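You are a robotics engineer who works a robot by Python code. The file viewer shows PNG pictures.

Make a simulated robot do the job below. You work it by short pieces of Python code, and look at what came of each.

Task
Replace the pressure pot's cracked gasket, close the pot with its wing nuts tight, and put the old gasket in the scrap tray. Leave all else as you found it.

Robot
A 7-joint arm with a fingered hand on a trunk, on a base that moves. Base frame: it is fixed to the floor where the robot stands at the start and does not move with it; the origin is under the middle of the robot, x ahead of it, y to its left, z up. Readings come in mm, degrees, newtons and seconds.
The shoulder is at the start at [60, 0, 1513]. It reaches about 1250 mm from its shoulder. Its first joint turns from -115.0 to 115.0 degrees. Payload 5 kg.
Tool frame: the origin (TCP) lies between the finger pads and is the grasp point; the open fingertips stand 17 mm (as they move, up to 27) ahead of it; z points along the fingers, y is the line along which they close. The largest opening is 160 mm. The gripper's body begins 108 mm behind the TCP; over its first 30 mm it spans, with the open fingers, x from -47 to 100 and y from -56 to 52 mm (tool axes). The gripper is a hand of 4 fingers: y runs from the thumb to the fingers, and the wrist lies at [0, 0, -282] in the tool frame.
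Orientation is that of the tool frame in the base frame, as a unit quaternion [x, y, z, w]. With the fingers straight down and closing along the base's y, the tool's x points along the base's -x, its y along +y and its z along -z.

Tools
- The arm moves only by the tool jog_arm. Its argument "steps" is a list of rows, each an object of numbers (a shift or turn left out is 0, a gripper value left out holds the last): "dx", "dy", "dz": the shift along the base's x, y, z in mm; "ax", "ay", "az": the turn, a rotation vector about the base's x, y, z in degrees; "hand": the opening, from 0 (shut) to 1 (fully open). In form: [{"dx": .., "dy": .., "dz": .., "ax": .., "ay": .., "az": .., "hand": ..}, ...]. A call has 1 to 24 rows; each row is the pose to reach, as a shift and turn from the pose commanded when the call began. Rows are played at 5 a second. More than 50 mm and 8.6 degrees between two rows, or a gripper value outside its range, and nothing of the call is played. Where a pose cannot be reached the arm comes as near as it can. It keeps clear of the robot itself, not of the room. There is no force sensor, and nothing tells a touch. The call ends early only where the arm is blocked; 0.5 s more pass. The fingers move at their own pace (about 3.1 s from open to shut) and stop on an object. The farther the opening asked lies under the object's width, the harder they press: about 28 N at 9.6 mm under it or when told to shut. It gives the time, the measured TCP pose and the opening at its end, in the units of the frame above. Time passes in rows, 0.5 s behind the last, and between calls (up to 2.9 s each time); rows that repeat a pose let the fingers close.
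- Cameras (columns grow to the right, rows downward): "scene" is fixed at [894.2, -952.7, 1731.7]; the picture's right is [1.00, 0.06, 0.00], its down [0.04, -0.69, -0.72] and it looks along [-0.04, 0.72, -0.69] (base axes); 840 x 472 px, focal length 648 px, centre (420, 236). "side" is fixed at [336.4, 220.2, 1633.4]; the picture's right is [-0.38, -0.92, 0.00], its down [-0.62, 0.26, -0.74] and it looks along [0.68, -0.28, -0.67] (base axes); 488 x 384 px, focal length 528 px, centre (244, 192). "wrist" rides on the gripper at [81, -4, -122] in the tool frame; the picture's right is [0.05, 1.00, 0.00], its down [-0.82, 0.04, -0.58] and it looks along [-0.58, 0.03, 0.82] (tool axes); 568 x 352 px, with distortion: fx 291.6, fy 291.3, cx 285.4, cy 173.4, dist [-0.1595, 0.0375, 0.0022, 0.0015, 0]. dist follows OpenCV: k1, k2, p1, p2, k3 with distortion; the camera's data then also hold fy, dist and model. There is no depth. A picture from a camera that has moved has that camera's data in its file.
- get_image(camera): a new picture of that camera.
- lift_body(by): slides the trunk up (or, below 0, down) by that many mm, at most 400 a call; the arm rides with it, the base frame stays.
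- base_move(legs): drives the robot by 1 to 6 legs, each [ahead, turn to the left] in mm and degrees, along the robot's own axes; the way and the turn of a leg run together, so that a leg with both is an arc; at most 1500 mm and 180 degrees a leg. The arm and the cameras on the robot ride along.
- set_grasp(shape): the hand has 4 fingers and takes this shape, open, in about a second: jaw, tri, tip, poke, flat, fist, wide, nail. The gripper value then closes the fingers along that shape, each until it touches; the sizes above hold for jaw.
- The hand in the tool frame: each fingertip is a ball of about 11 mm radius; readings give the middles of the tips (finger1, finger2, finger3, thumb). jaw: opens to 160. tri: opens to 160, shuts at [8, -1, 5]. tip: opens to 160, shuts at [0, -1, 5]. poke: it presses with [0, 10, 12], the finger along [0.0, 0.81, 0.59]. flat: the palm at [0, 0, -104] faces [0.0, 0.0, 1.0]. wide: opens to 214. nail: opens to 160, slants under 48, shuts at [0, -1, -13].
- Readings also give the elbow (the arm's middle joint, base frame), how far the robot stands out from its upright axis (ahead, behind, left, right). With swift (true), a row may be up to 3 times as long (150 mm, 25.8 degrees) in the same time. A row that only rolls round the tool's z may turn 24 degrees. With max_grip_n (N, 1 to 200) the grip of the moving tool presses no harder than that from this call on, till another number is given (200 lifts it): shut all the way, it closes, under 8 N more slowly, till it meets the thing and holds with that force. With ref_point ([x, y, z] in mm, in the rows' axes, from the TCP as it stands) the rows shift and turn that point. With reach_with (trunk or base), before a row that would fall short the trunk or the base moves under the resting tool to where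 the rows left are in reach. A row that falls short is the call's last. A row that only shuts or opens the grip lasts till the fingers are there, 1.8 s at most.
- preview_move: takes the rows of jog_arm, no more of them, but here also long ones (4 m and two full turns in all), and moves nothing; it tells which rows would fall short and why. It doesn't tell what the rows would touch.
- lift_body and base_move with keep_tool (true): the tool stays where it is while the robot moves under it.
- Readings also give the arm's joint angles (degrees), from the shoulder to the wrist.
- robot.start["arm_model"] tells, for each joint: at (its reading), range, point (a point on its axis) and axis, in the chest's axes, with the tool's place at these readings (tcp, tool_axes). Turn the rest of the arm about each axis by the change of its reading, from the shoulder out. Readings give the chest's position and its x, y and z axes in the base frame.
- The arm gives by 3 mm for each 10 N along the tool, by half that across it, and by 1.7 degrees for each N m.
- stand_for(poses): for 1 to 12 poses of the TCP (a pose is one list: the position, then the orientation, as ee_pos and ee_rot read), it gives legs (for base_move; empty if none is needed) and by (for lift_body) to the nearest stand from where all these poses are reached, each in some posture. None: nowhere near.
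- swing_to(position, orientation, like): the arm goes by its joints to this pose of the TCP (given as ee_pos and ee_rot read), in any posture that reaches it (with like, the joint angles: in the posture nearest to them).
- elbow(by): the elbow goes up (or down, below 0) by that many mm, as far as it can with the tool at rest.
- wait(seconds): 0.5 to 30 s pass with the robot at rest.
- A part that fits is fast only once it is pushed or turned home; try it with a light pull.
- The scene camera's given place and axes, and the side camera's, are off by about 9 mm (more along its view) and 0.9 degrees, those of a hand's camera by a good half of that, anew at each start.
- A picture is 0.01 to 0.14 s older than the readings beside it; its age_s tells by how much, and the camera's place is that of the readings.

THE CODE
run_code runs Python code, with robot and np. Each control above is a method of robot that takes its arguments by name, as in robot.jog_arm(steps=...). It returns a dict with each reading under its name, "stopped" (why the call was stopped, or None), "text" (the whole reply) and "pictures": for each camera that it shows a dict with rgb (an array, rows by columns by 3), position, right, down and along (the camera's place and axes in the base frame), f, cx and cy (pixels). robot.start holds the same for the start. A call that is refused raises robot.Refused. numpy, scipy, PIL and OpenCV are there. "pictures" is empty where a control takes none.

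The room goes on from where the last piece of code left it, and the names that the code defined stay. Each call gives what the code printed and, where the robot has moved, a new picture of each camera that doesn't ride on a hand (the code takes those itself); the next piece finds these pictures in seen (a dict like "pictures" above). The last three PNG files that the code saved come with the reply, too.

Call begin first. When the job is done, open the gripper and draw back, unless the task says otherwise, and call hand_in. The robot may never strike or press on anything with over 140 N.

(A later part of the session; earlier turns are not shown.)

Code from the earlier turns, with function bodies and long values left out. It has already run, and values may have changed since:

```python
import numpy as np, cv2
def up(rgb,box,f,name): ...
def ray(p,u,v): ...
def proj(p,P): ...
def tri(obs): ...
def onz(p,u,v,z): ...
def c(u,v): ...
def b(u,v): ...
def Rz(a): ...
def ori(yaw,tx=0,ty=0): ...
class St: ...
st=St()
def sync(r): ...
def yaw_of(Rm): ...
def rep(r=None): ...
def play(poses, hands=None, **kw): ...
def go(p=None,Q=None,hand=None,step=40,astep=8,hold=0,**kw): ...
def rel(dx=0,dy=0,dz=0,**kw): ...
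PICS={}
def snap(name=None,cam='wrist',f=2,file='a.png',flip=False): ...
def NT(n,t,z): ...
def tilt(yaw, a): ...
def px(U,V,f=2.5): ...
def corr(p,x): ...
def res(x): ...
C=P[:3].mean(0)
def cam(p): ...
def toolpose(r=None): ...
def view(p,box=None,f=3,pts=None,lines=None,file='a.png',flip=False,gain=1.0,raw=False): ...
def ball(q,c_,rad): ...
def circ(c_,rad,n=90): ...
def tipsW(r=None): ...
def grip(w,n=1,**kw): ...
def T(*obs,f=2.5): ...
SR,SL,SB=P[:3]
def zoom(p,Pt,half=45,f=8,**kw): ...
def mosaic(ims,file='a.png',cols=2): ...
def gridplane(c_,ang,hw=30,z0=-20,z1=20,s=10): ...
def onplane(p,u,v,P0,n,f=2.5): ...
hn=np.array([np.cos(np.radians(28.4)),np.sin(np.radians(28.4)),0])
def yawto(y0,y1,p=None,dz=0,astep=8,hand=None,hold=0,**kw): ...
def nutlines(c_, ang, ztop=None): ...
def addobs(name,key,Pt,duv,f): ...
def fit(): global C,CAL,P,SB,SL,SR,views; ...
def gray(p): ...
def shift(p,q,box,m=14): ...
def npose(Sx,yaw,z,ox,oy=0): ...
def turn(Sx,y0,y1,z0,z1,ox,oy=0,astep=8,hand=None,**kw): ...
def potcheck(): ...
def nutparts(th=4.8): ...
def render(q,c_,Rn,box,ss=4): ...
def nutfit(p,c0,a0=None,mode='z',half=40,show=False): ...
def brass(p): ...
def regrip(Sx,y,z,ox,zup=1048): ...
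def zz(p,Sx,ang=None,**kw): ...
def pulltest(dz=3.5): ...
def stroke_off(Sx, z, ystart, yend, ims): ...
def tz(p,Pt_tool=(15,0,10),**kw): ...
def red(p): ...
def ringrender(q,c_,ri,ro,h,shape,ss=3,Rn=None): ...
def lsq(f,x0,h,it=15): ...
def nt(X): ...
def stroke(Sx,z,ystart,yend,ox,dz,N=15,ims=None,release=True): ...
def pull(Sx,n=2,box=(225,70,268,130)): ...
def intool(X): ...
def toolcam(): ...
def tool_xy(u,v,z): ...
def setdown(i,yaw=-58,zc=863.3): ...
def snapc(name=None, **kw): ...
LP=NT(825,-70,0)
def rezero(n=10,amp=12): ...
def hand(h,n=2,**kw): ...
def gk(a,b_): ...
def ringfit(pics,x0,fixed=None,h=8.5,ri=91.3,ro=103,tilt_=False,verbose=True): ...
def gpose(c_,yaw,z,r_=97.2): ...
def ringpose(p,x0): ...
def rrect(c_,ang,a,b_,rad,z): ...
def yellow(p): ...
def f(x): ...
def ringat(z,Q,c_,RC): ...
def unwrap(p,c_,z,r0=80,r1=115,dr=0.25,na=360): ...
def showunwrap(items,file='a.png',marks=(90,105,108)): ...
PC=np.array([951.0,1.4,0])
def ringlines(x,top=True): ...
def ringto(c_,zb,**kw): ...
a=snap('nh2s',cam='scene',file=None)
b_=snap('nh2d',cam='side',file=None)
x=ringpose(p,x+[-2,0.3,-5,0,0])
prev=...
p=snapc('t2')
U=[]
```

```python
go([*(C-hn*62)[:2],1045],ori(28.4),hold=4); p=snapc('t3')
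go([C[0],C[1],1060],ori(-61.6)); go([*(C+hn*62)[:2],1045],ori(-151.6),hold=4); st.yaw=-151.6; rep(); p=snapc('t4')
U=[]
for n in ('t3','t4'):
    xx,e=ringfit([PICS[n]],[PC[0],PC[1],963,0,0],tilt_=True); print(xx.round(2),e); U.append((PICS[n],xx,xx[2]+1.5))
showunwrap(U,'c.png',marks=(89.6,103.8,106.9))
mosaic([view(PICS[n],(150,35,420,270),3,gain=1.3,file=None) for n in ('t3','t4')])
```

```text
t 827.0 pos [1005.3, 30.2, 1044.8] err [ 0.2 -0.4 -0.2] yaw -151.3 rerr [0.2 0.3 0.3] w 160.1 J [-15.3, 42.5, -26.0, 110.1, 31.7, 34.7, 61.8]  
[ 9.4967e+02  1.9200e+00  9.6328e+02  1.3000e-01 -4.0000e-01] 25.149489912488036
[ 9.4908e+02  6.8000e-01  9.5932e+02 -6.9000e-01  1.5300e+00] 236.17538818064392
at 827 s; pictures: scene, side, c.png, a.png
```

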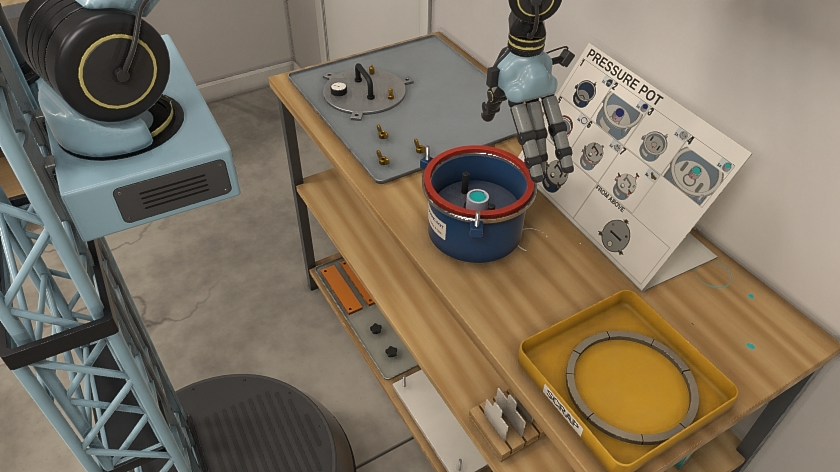

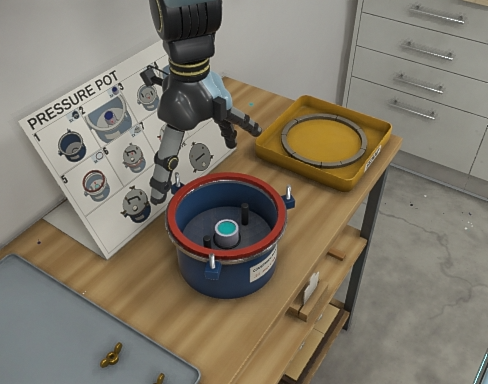

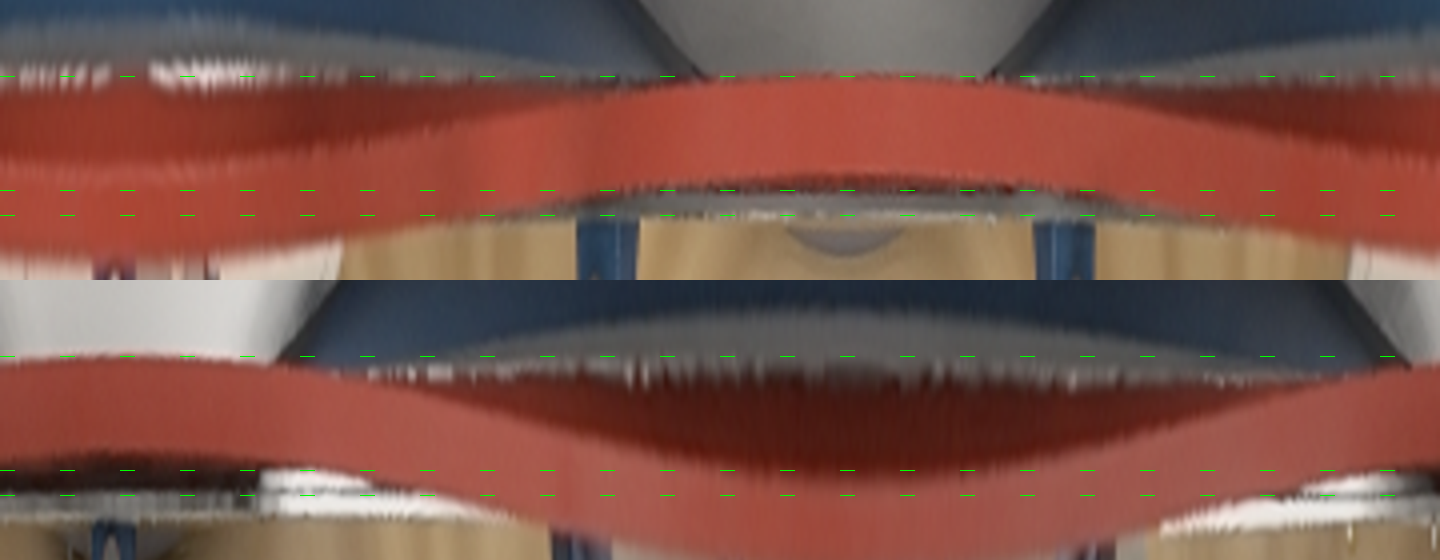

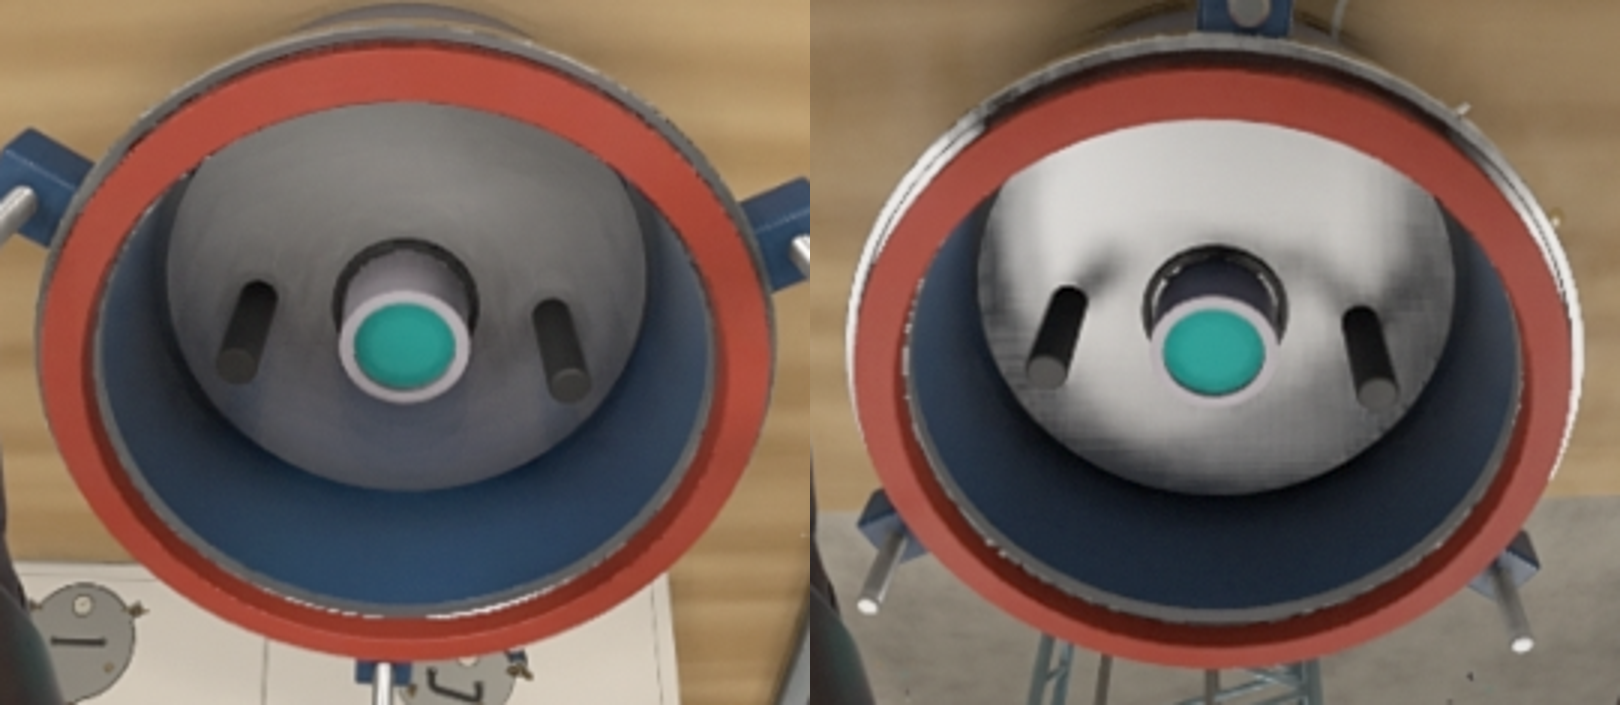

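```python
go([C[0],C[1],1060],ori(-61.6)); st.yaw=-61.6; grip(40,2)
PS=np.array([950.5,1.8,0])
go(*gpose(PS,-61.6,1030,86)); go(*gpose(PS,-61.6,985,86),step=12); go(*gpose(PS,-61.6,968.5,86),step=4,hold=3); rep()
ref=snapc(); ims=[view(ref,(220,60,360,230),4,gain=1.5,file=None)]
def rs(p,ref): 
    a=shift(ref,p,(385,105,440,165),m=8); m0=red(ref); m1=red(p)
    c0=[(m0[v,235:330]*np.arange(235,330)).sum()/m0[v,235:330].sum() for v in range(122,142)]; c1=[(m1[v,235:330]*np.arange(235,330)).sum()/m1[v,235:330].sum() for v in range(122,142)]
    return a,np.mean(c1)-np.mean(c0)
view(ref,f=2.5,gain=1.4)
```

```text
t 837.3 pos [876.1, -40.3, 966.7] err [ 1.2 -1.2 -1.8] yaw -61.4 rerr [-0.2 -0.   0.2] w 39.3 J [3.8, 40.1, -1.6, 130.6, 5.8, 9.5, -7.3]
at 837 s; pictures: scene, side, a.png
```

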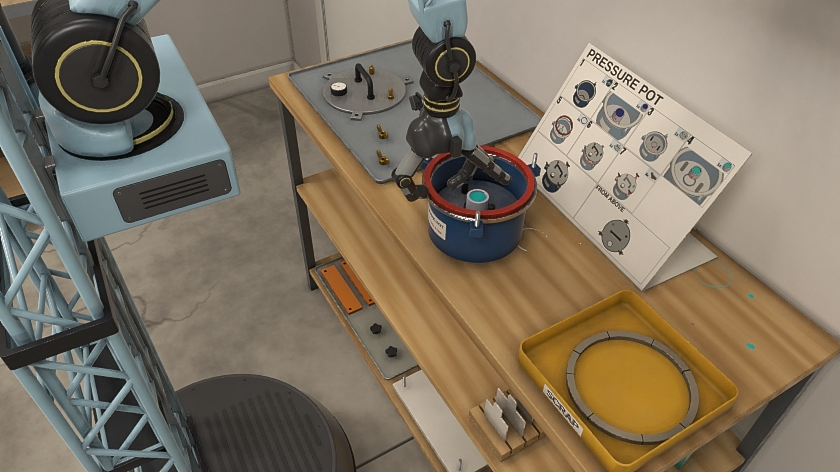

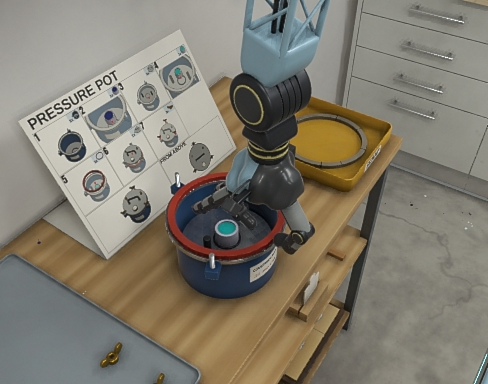

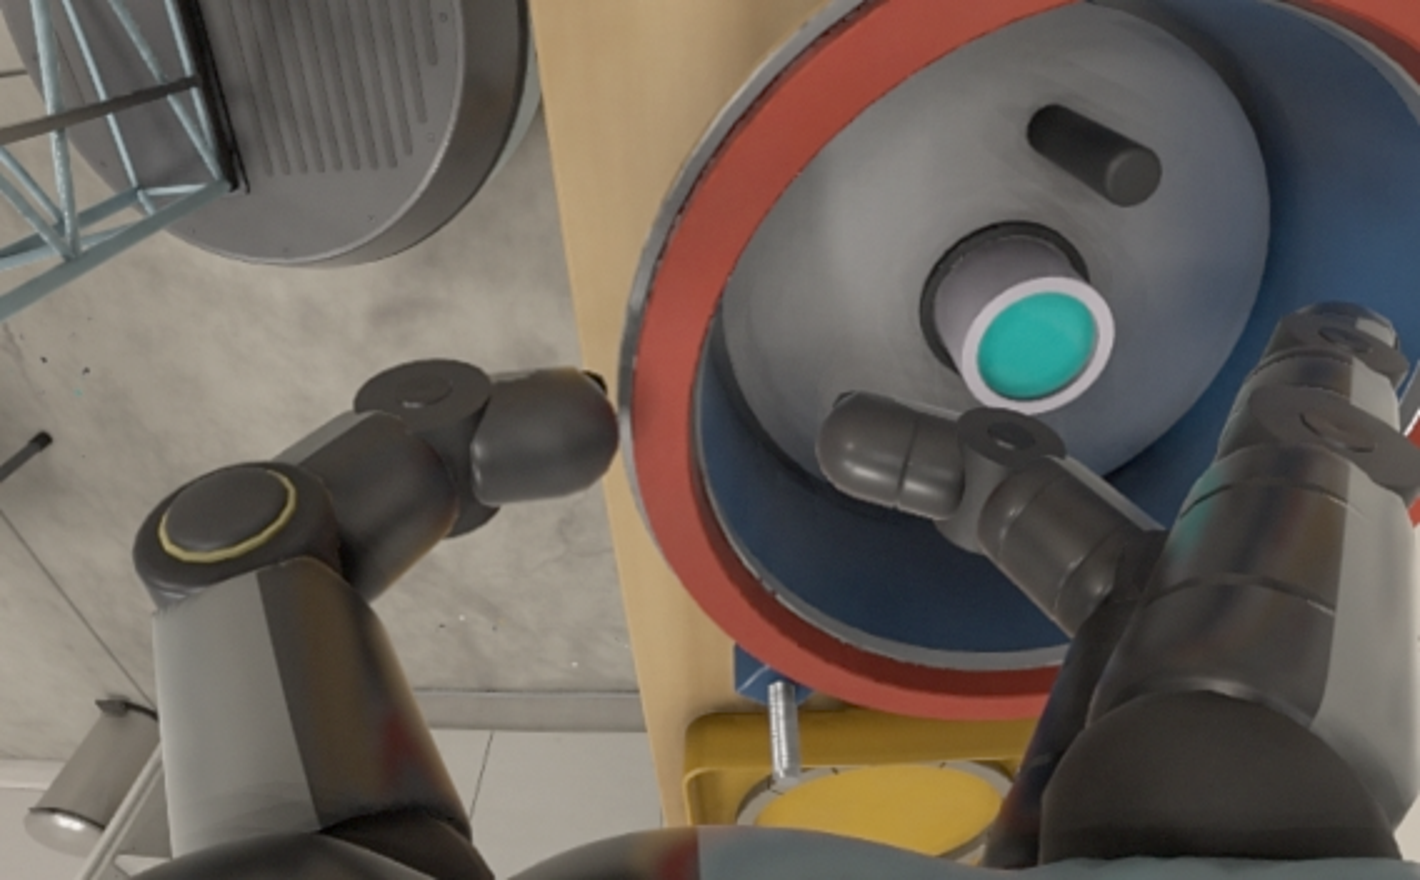

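```python
def gap(p):
    a=p['rgb'].astype(float)+1; g=[]
    for v in range(118,146):
        br=a[v,228:300,2]/a[v,228:300,0]; gr=a[v,228:300,1]/a[v,228:300,0]
        j=np.argmax(gr<0.55); u1=j-1+(gr[j-1]-0.55)/(gr[j-1]-gr[j])
        k=j-1
        while k>0 and br[k]<0.78: k-=1
        while k>0 and br[k]>=0.78: k-=1
        u0=k+(0.78-br[k])/(br[k+1]-br[k]); g.append(u1-u0)
    return np.median(g)
g0=gap(ref); print(g0)
for k in range(1,11):
    go(*gpose(PS,-61.6,968.5,86-k*(1 if k<4 else 0.8)-(0.6 if k>=4 else 0)),hold=3); p=snapc(); g=gap(p); print(k,round(g,2),(np.array(st.r['ee_pos'])-st.p).round(1))
    if g-g0>2.0: break
ims.append(view(p,(220,60,360,230),4,gain=1.5,file=None))
go(*gpose(PS,-61.6,968.5,87),step=2,hold=2); p=snapc(); print(gap(p)); ims.append(view(p,(220,60,360,230),4,gain=1.5,file=None)); mosaic(ims,cols=3); potcheck()
```

```text
6.721075141672486
1 6.6 [-0.1 -0.7 -0.5]
2 6.85 [-0.7 -1.   0.2]
3 6.19 [-0.3 -1.9 -1. ]
4 5.92 [ 0.  -0.1 -0.2]
5 5.56 [ 0.   0.4 -0.6]
6 6.53 [-0.3  0.5 -0.7]
7 6.5 [ 0.4 -1.2 -0.2]
8 8.26 [-0.  -1.2 -1.5]
9 8.27 [-0.7 -1.6 -1.5]
10 9.97 [ 0.2  0.  -0.6]
11.934041877931113
pot shift px scene [ 0.17 -0.04  0.83] side [-0.15  0.06  0.9 ]
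at 848 s; pictures: scene, side, a.png
```

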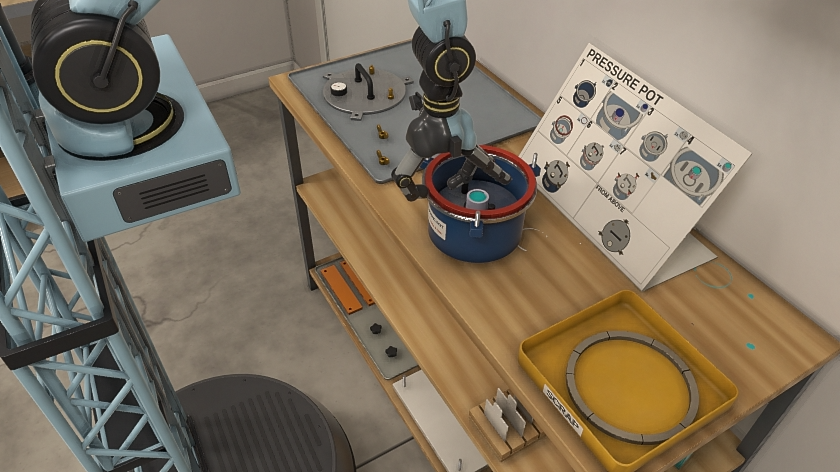

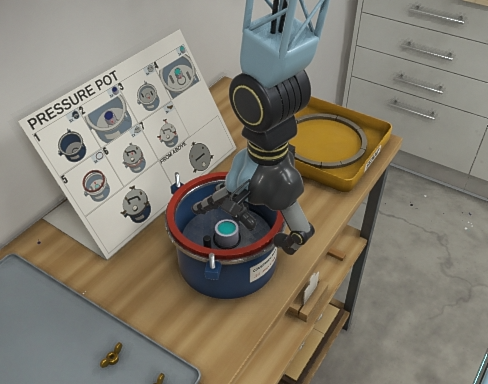

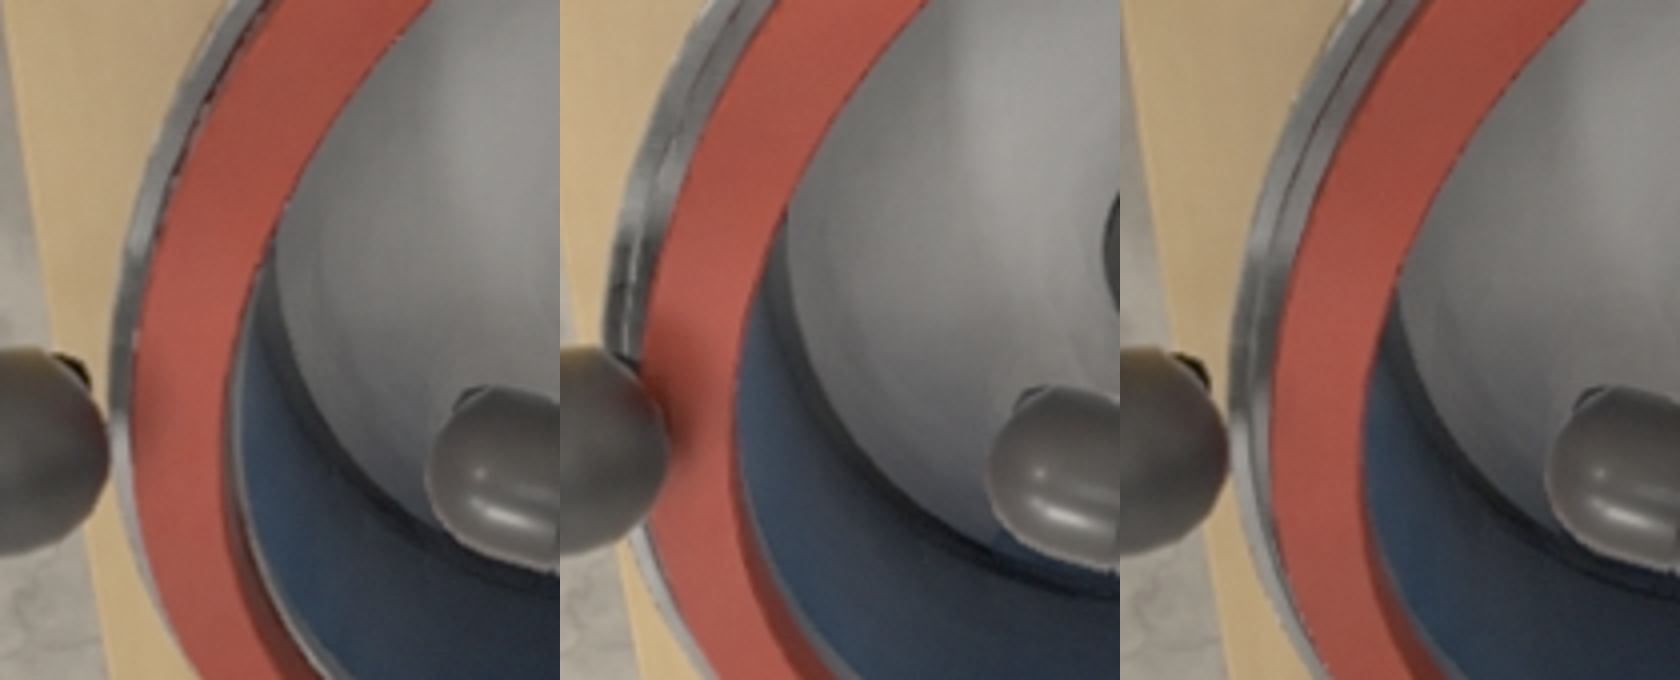

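```python
for rr in (109,110.5,111.5,112.3,113.1,113.9,114.7,115.5):
    go(*gpose(PS,-61.6,968.5,rr-4),step=10); go(*gpose(PS,-61.6,968.5,rr),step=1.5,hold=2); p1=snapc(); e=(np.array(st.r['ee_pos'])-st.p).round(1)
    go(*gpose(PS,-61.6,968.5,95),step=10); go(*gpose(PS,-61.6,968.5,87),step=3,hold=3); p=snapc(); g=gap(p); print(rr,round(g,2),e)
    if g<10.9: break
mosaic([view(q,(220,60,360,230),4,gain=1.5,file=None) for q in (p1,p)])
```

```text
109 11.6 [ 1.3  0.9 -0.9]
110.5 11.44 [-0.7  0.4  0.1]
111.5 11.67 [1.3 0.5 0.4]
112.3 11.47 [ 0.6  0.1 -1. ]
113.1 10.01 [ 0.3 -0.8 -0.9]
at 869 s; pictures: scene, side, a.png
```

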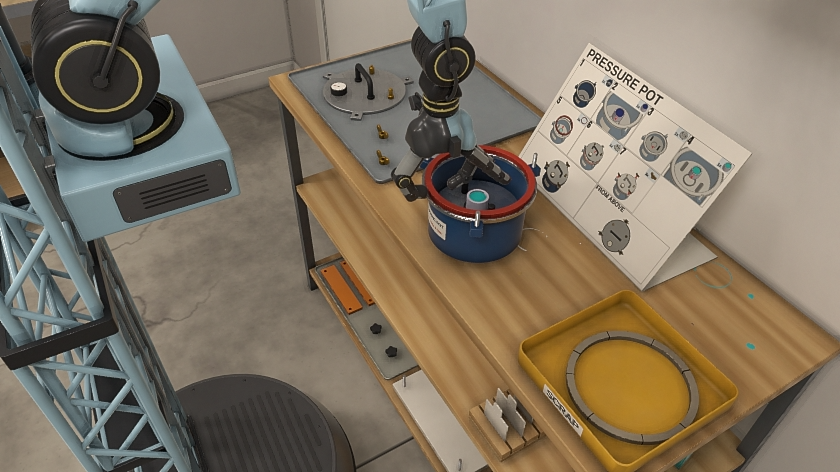

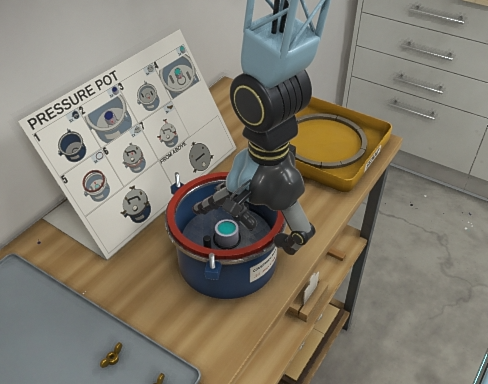

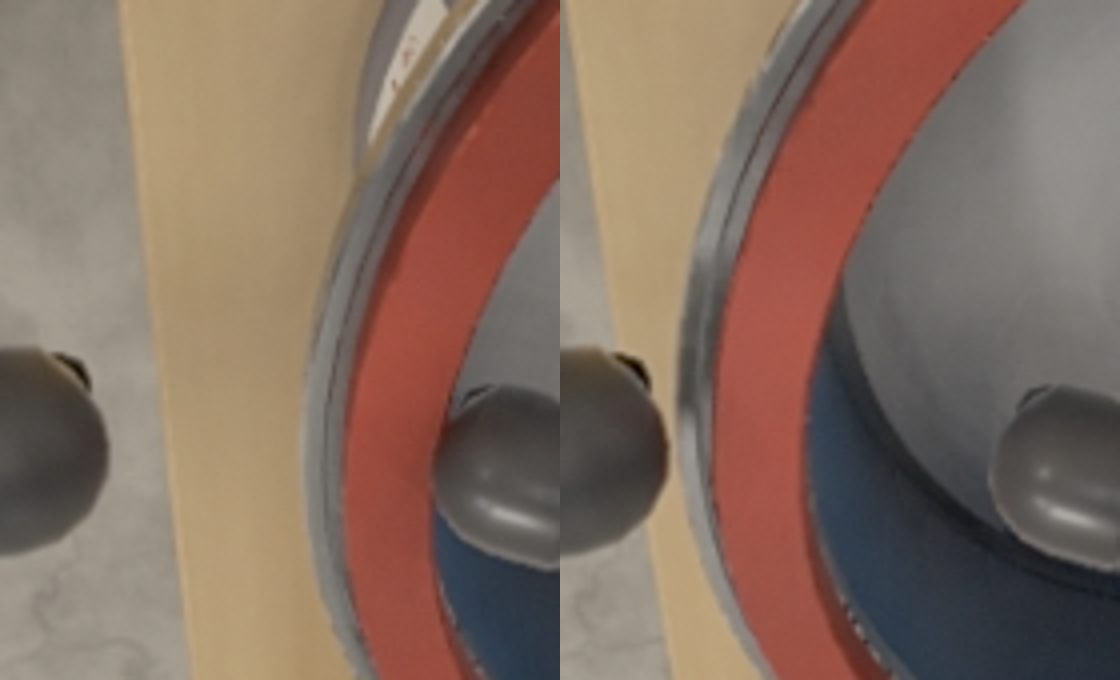

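```python
go(*gpose(PS,-61.6,968.5,95),step=4); rel(dz=30,step=8); go([st.p[0],st.p[1],1055]); st.r=robot.set_grasp(shape='jaw')
U=[];ims=[]
for n,yw in (('u1',-61.6),('u2',28.4),('u3',118.4),('u4',-151.6)):
    if n=='u4': go([C[0],C[1],1065],ori(-16))
    Q=ori(yw); go(np.array([PS[0],PS[1],1045])+Q.apply([62,0,0]),Q,hold=4); st.yaw=yw; p=snapc(n)
    ims.append(view(p,(225,30,345,85),7,gain=1.5,file=None))
mosaic(ims); mosaic([view(PICS[n],(150,35,420,270),2.6,gain=1.3,file=None) for n in ('u1','u2','u3','u4')],'b.png'); rep()
```

```text
t 889.0 pos [1005.4, 32.5, 1043.7] err [ 0.4  1.2 -1.3] yaw -151.6 rerr [-0.1 -0.1 -0. ] w 160.0 J [-14.1, 41.9, -24.1, 110.2, 29.2, 33.8, 64.3]
at 889 s; pictures: scene, side, a.png, b.png
```

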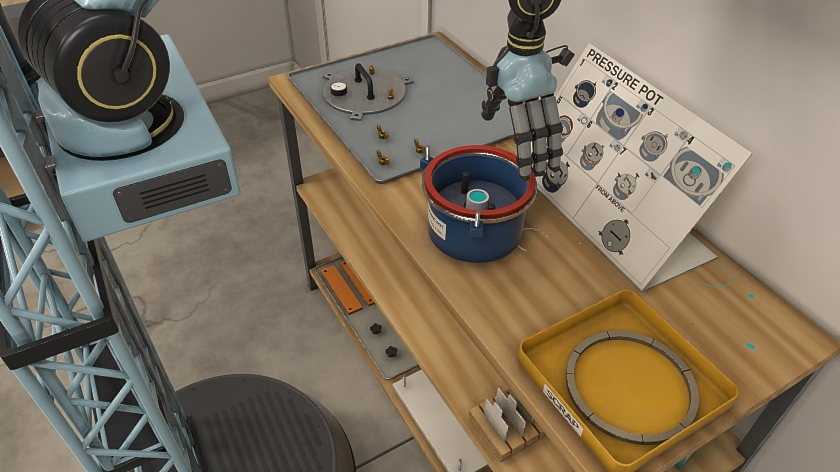

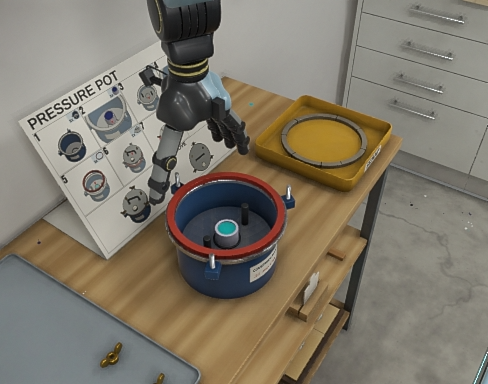

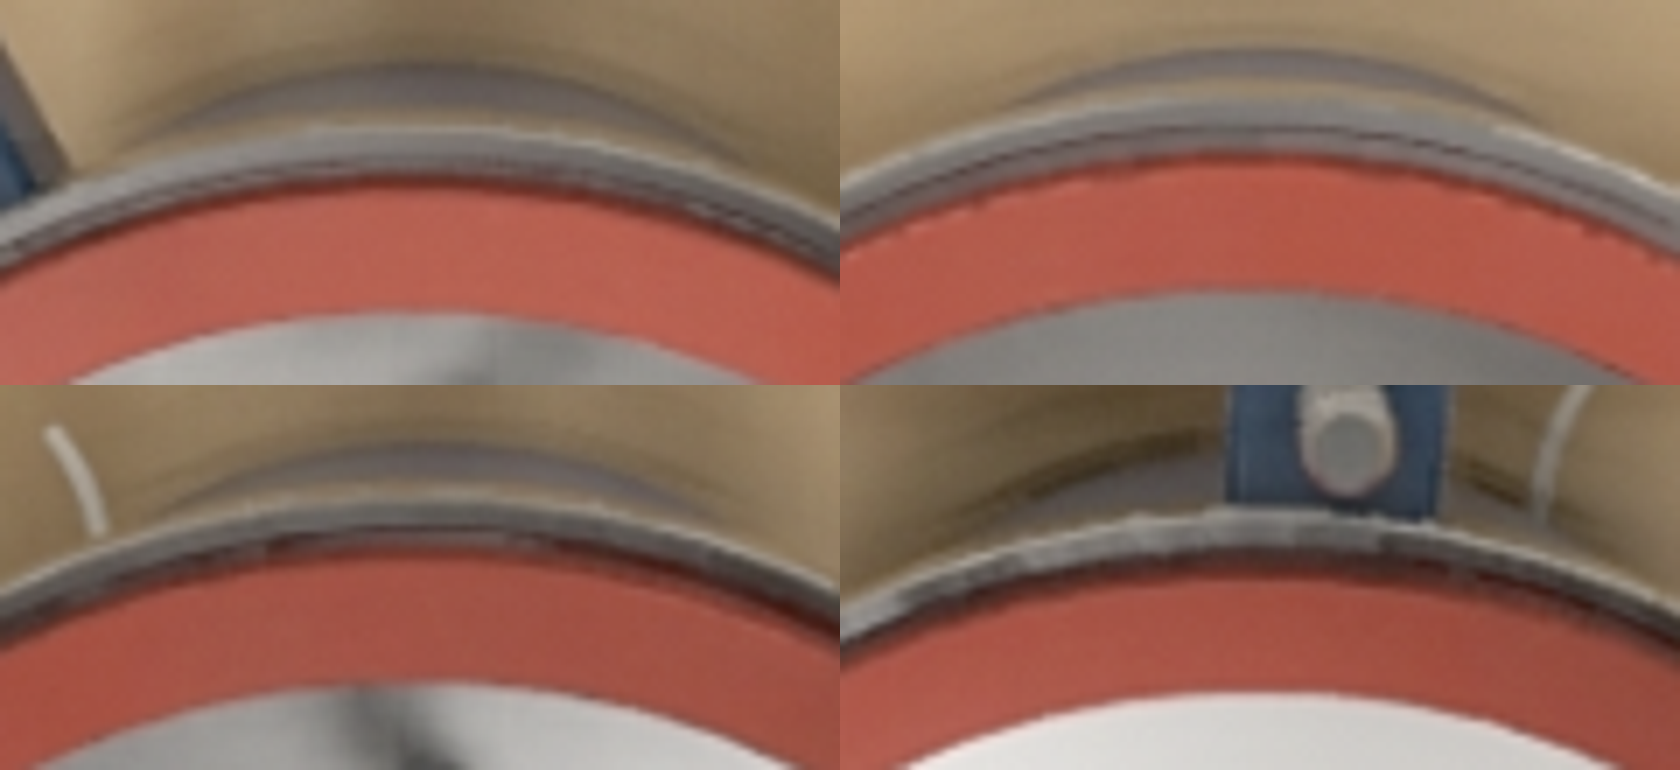

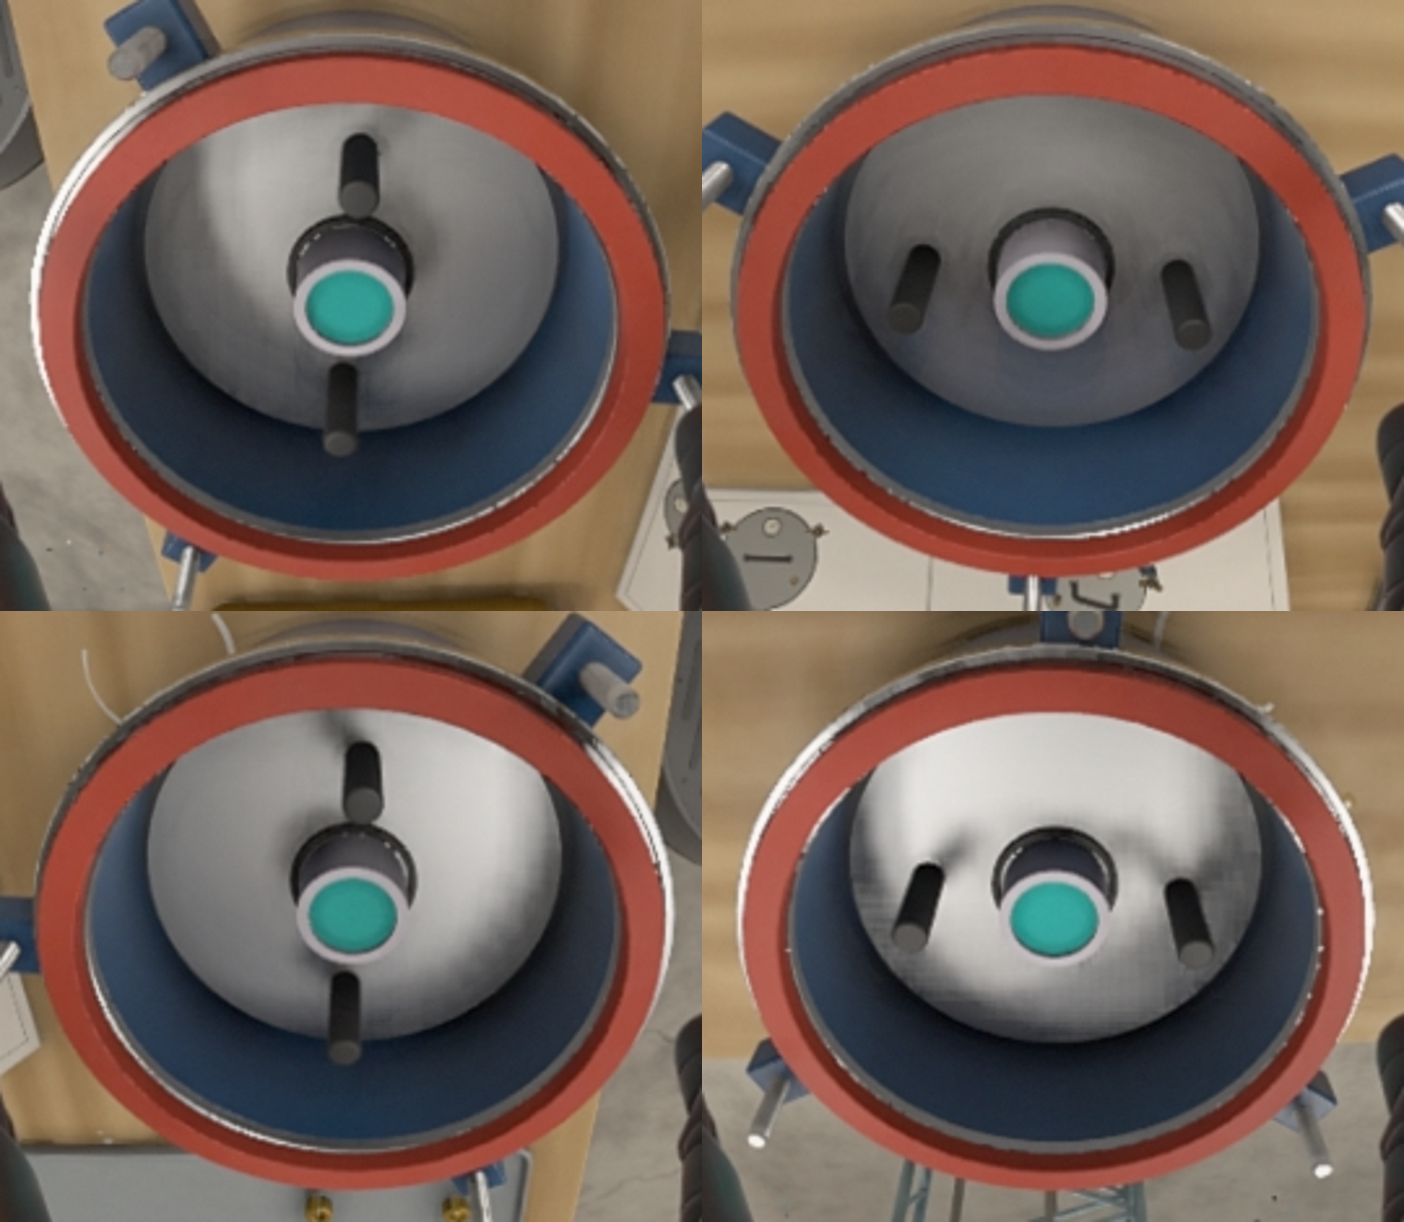

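```python
import inspect
for k in ['lid50','lidopen','lidgrip','lid10','lid22','lid92','lid910','lid_on_mat']:
    p=PICS[k]
    if 'cmd' in p: print(k,p['cmd'][0].round(2),round(yaw_of(p['cmd'][1]),2),p['meas'][0].round(1))
print(LP,C)
go([st.p[0],st.p[1],1126],step=30)
pm=PICS['lid_on_mat']['cmd'][0]
yawto(st.yaw,-61.6,p=[pm[0],pm[1],1126]); rep()
go([pm[0],pm[1],1000],hand=50/160,step=30,hold=3); rep()
a=snapc('lm1')
mosaic([view(a,f=2,file=None),view(PICS['lid_on_mat'],f=2,file=None)],'a.png',1)
```

```text
lid50 [ 950.55    1.08 1050.  ] -61.6 [9.4930e+02 8.0000e-01 1.0508e+03]
lidopen [ 950.55    1.08 1034.5 ] -61.6 [ 950.8    1.2 1033.6]
lidgrip [ 950.55    1.08 1034.5 ] -61.6 [ 951.1    2.1 1033.6]
lid10 [ 950.55    1.08 1044.5 ] -61.6 [ 950.5    2.2 1045. ]
lid22 [ 950.55    1.08 1056.5 ] -61.6 [ 949.6    1.7 1056.6]
lid92 [9.5055e+02 1.0800e+00 1.1265e+03] -61.6 [ 950.4    1.3 1126. ]
lid910 [665.32 492.7  910.  ] -61.6 [665.6 493.2 910.6]
lid_on_mat [665.32 492.7  903.  ] -61.6 [664.1 493.1 901.3]
[665.325 492.695   0.   ] [950.55097442   1.08426145 991.65448384]
t 893.7 pos [664.4, 495.9, 1124.6] err [-0.9  3.2 -1.4] yaw -61.6 rerr [-0.2 -0.   0. ] w 160.0 J [-46.5, 46.2, -6.6, 82.3, 5.7, 52.0, 41.9]  
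t 895.7 pos [665.7, 494.1, 999.4] err [ 0.4  1.4 -0.6] yaw -61.8 rerr [ 0.  -0.2 -0.2] w 62.5 J [-45.7, 55.1, -5.5, 82.8, 6.5, 42.4, 41.4]
at 896 s; pictures: scene, side, a.png
```

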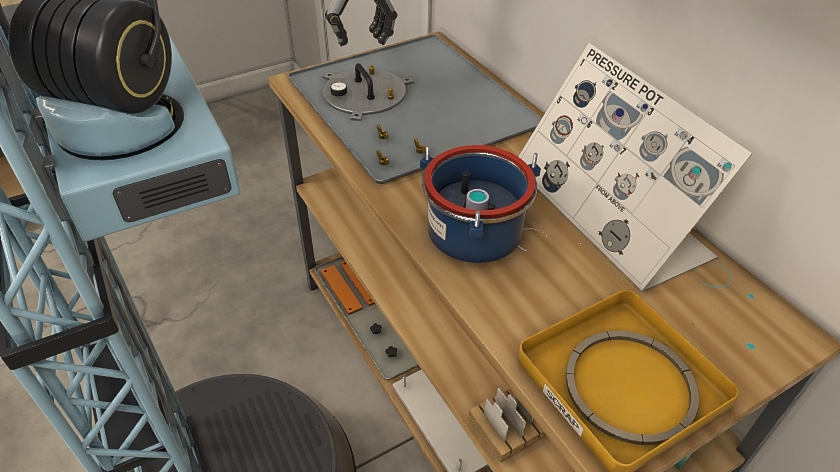

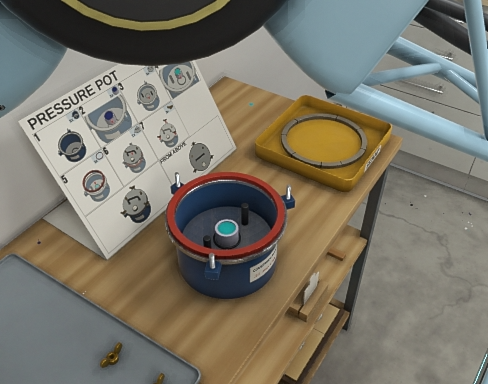

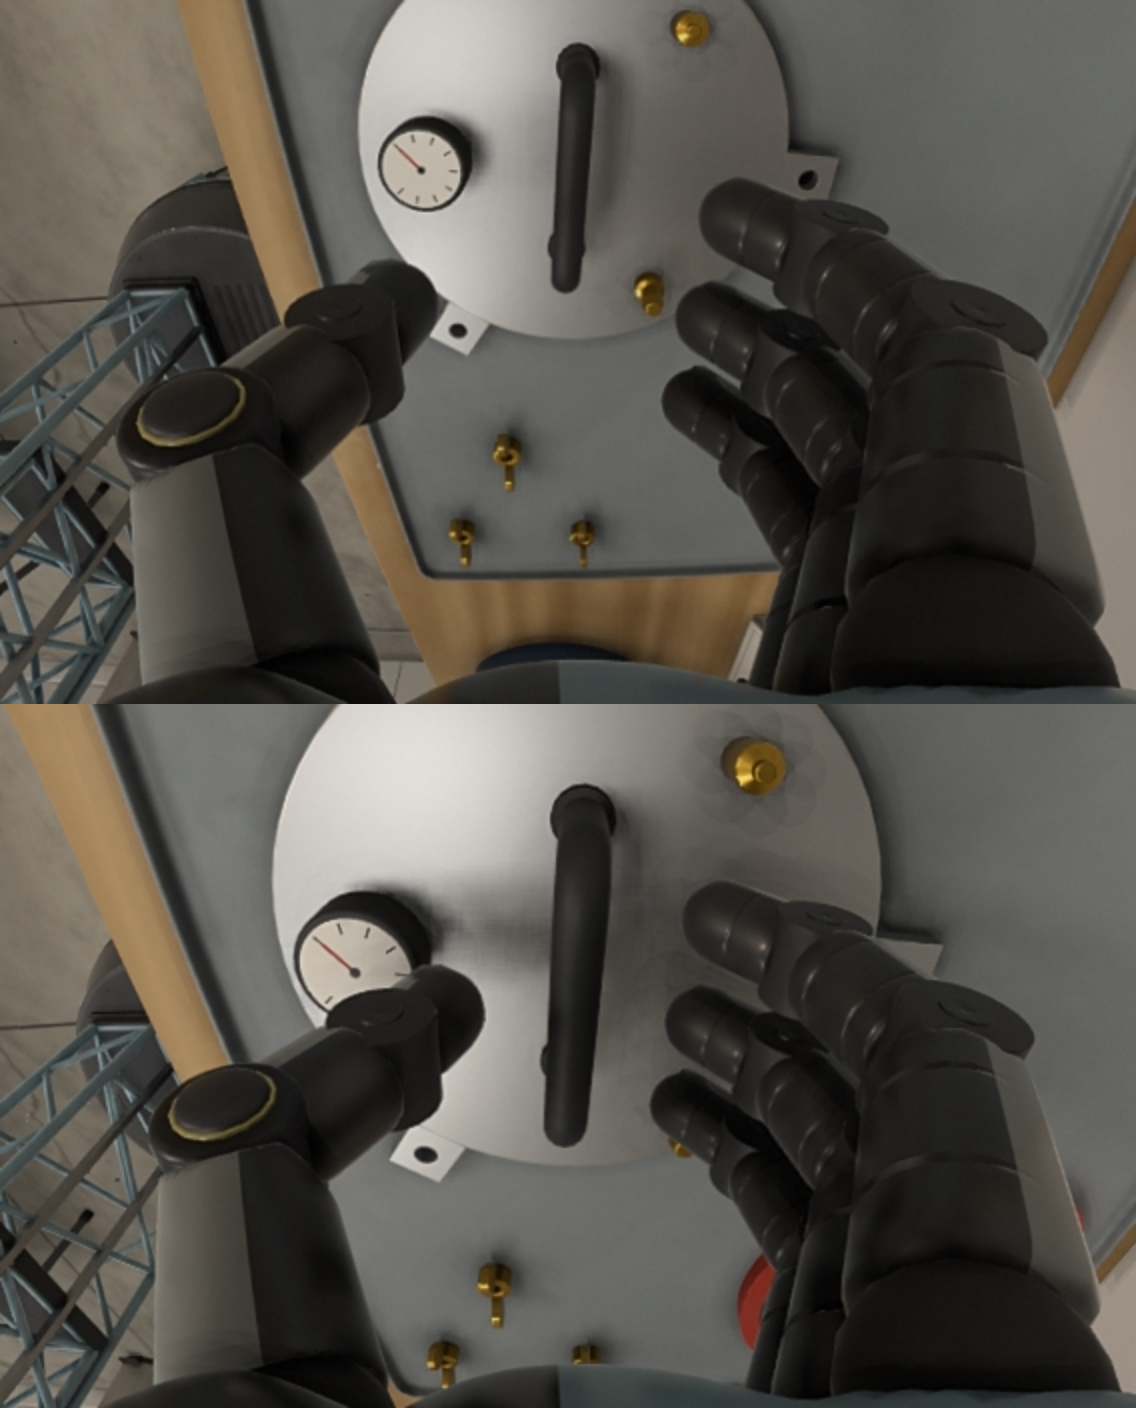

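```python
view(PICS['board'],f=2.5,file='b.png')
go([pm[0],pm[1],930],step=25); go([pm[0],pm[1],904],step=10,hold=3); rep()
a=snapc('lm2')
BX={'gauge':(150,105,205,155),'valve':(360,12,395,48),'post':(270,35,310,70)}
for ref in ['lidopen','lid_on_mat']:
    print(ref,{k:shift(PICS[ref],a,b) for k,b in BX.items()})
mosaic([view(a,f=2,file=None),view(PICS['lidopen'],f=2,file=None)],'a.png',1)
```

```text
t 898.2 pos [664.6, 493.7, 900.4] err [-0.7  1.  -3.6] yaw -61.8 rerr [ 0.  -0.2 -0.2] w 51.4 J [-45.3, 63.4, -4.7, 80.1, 6.9, 36.7, 41.3]  
lidopen {'gauge': array([-2.18,  1.08,  0.97]), 'valve': array([-1.09,  1.94,  0.81]), 'post': array([-1.13,  0.76,  0.98])}
lid_on_mat {'gauge': array([-0.73,  0.48,  0.99]), 'valve': array([0.14, 0.46, 0.99]), 'post': array([-0.24,  0.41,  1.  ])}
at 898 s; pictures: scene, side, b.png, a.png
```

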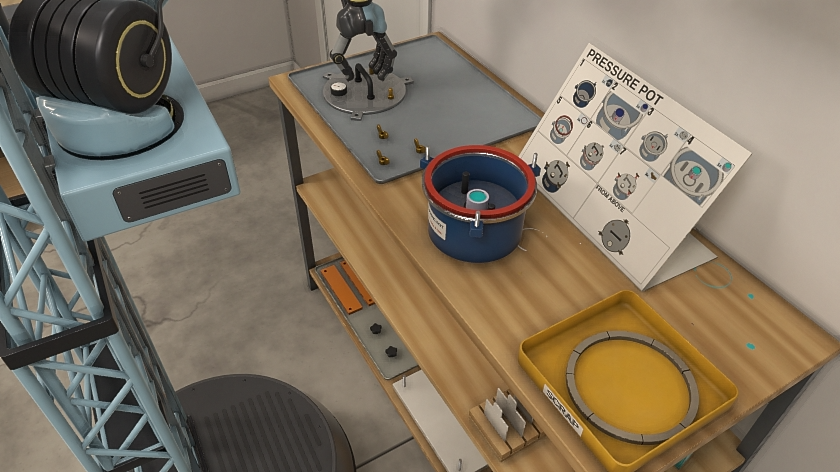

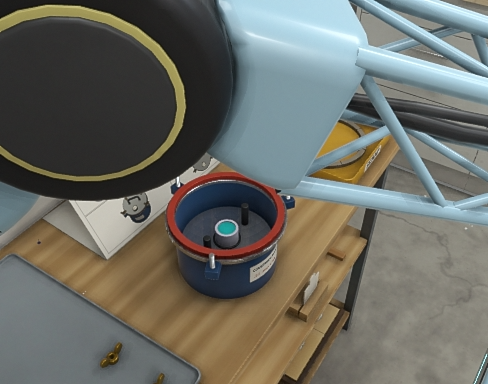

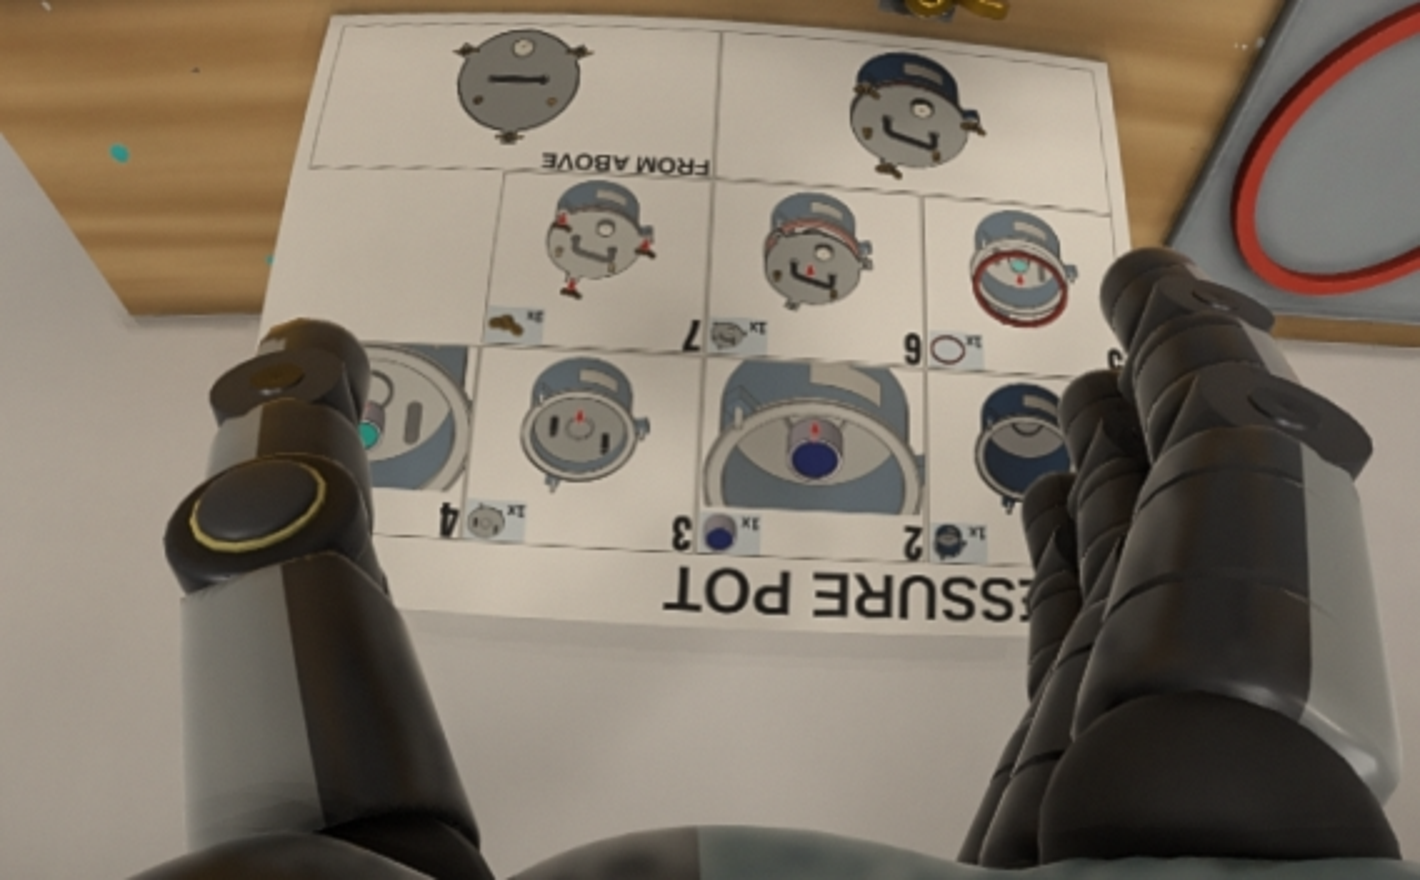

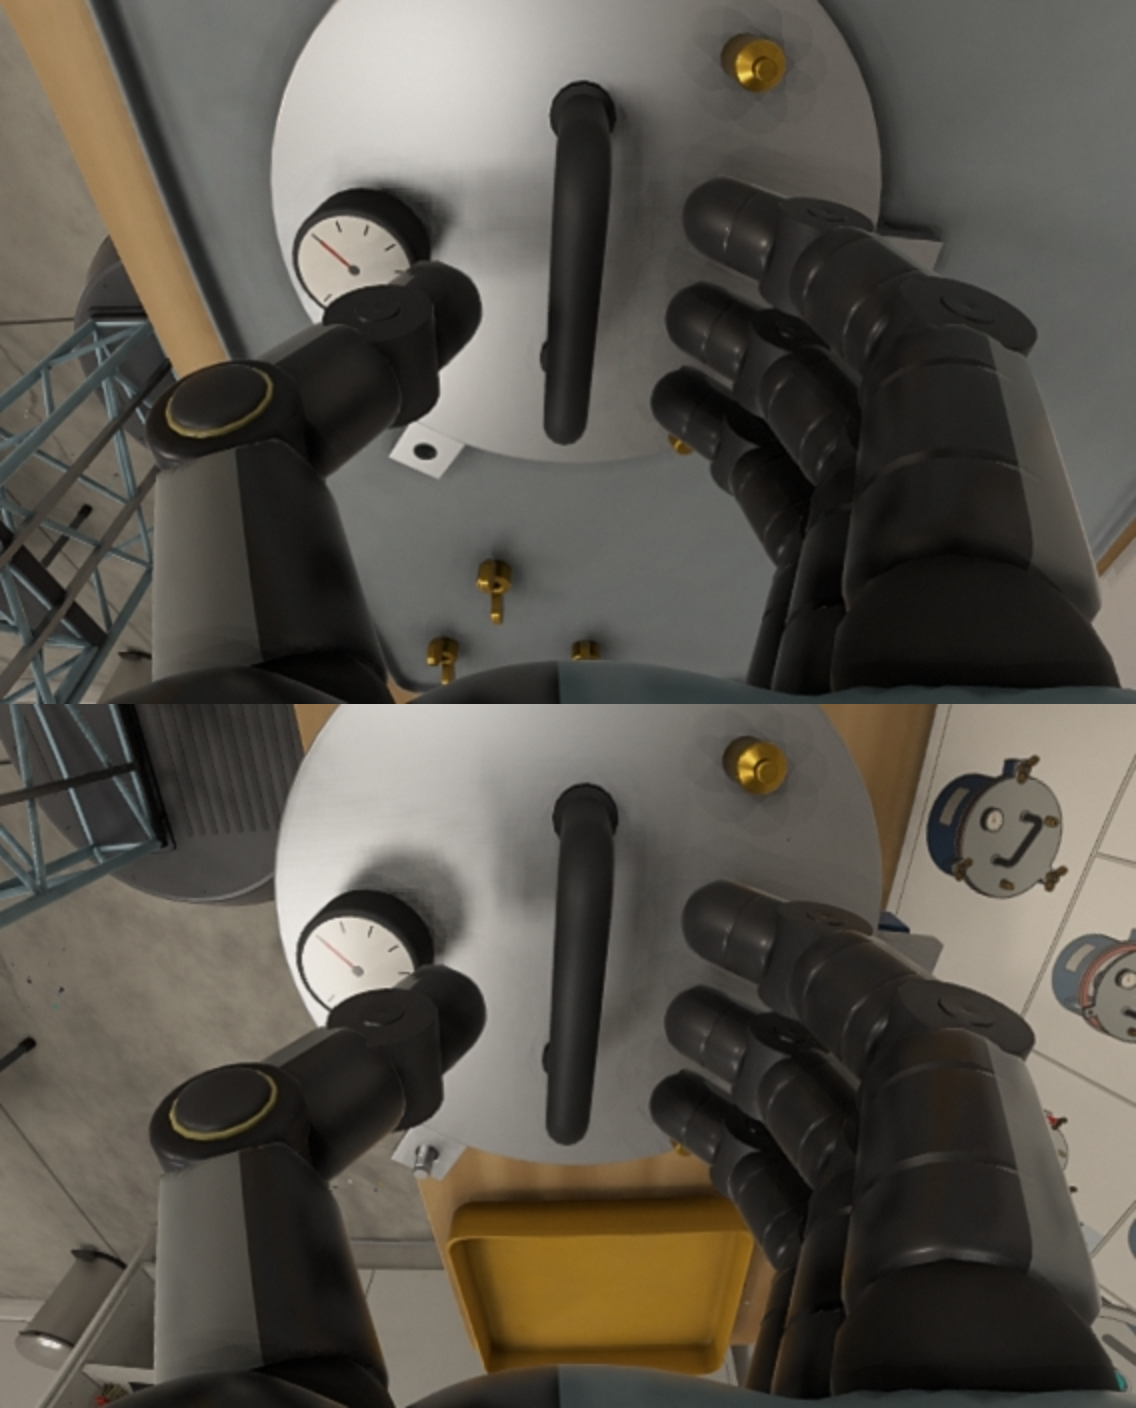

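```python
rel(dz=1.2,hold=2); rep()
a=snapc('lm2'); print({k:shift(PICS['lidopen'],a,b) for k,b in BX.items()})
grip(0,3,max_grip_n=200); rep()
a=snapc('lm3'); print({k:shift(PICS['lidgrip'],a,b) for k,b in BX.items()})
rel(dz=12,step=4,hold=2); rep()
b=snapc('lm4'); print({k:shift(PICS['lidgrip'],b,bb) for k,bb in BX.items()})
print('ref lid22',{k:shift(PICS['lidgrip'],PICS['lid22'],bb) for k,bb in BX.items()})
mosaic([view(b,f=2,file=None),view(PICS['lid22'],f=2,file=None)],'a.png',1)
```

```text
t 899.0 pos [666.3, 492.8, 903.9] err [ 1.   0.1 -1.3] yaw -61.8 rerr [ 0.  -0.2 -0.2] w 51.4 J [-45.2, 63.3, -4.7, 80.2, 6.9, 36.7, 41.2]  
{'gauge': array([-2.87,  0.43,  0.99]), 'valve': array([-3.08,  0.95,  0.81]), 'post': array([-2.67, -0.12,  0.98])}
t 902.2 pos [666.4, 493.0, 903.0] err [ 1.1  0.3 -2.2] yaw -61.8 rerr [ 0.  -0.2 -0.2] w 11.1 J [-45.3, 63.3, -4.8, 80.2, 6.9, 36.7, 41.3]  
{'gauge': array([-0.5 ,  0.78,  0.97]), 'valve': array([-0.79,  1.66,  0.8 ]), 'post': array([-0.27,  0.48,  0.98])}
t 903.5 pos [665.2, 494.5, 916.5] err [-0.1  1.8 -0.7] yaw -61.8 rerr [ 0.  -0.2 -0.2] w 11.0 J [-45.3, 62.1, -4.9, 80.8, 6.8, 37.3, 41.3]  
{'gauge': array([-0.12,  0.53,  0.97]), 'valve': array([-0.9 ,  0.81,  0.82]), 'post': array([-0.42, -0.06,  0.98])}
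ref lid22 {'gauge': array([ 0.41, -0.42,  0.99]), 'valve': array([-0.63, -0.25,  0.97]), 'post': array([-0.12, -0.11,  1.  ])}
at 903 s; pictures: scene, side, a.png
```

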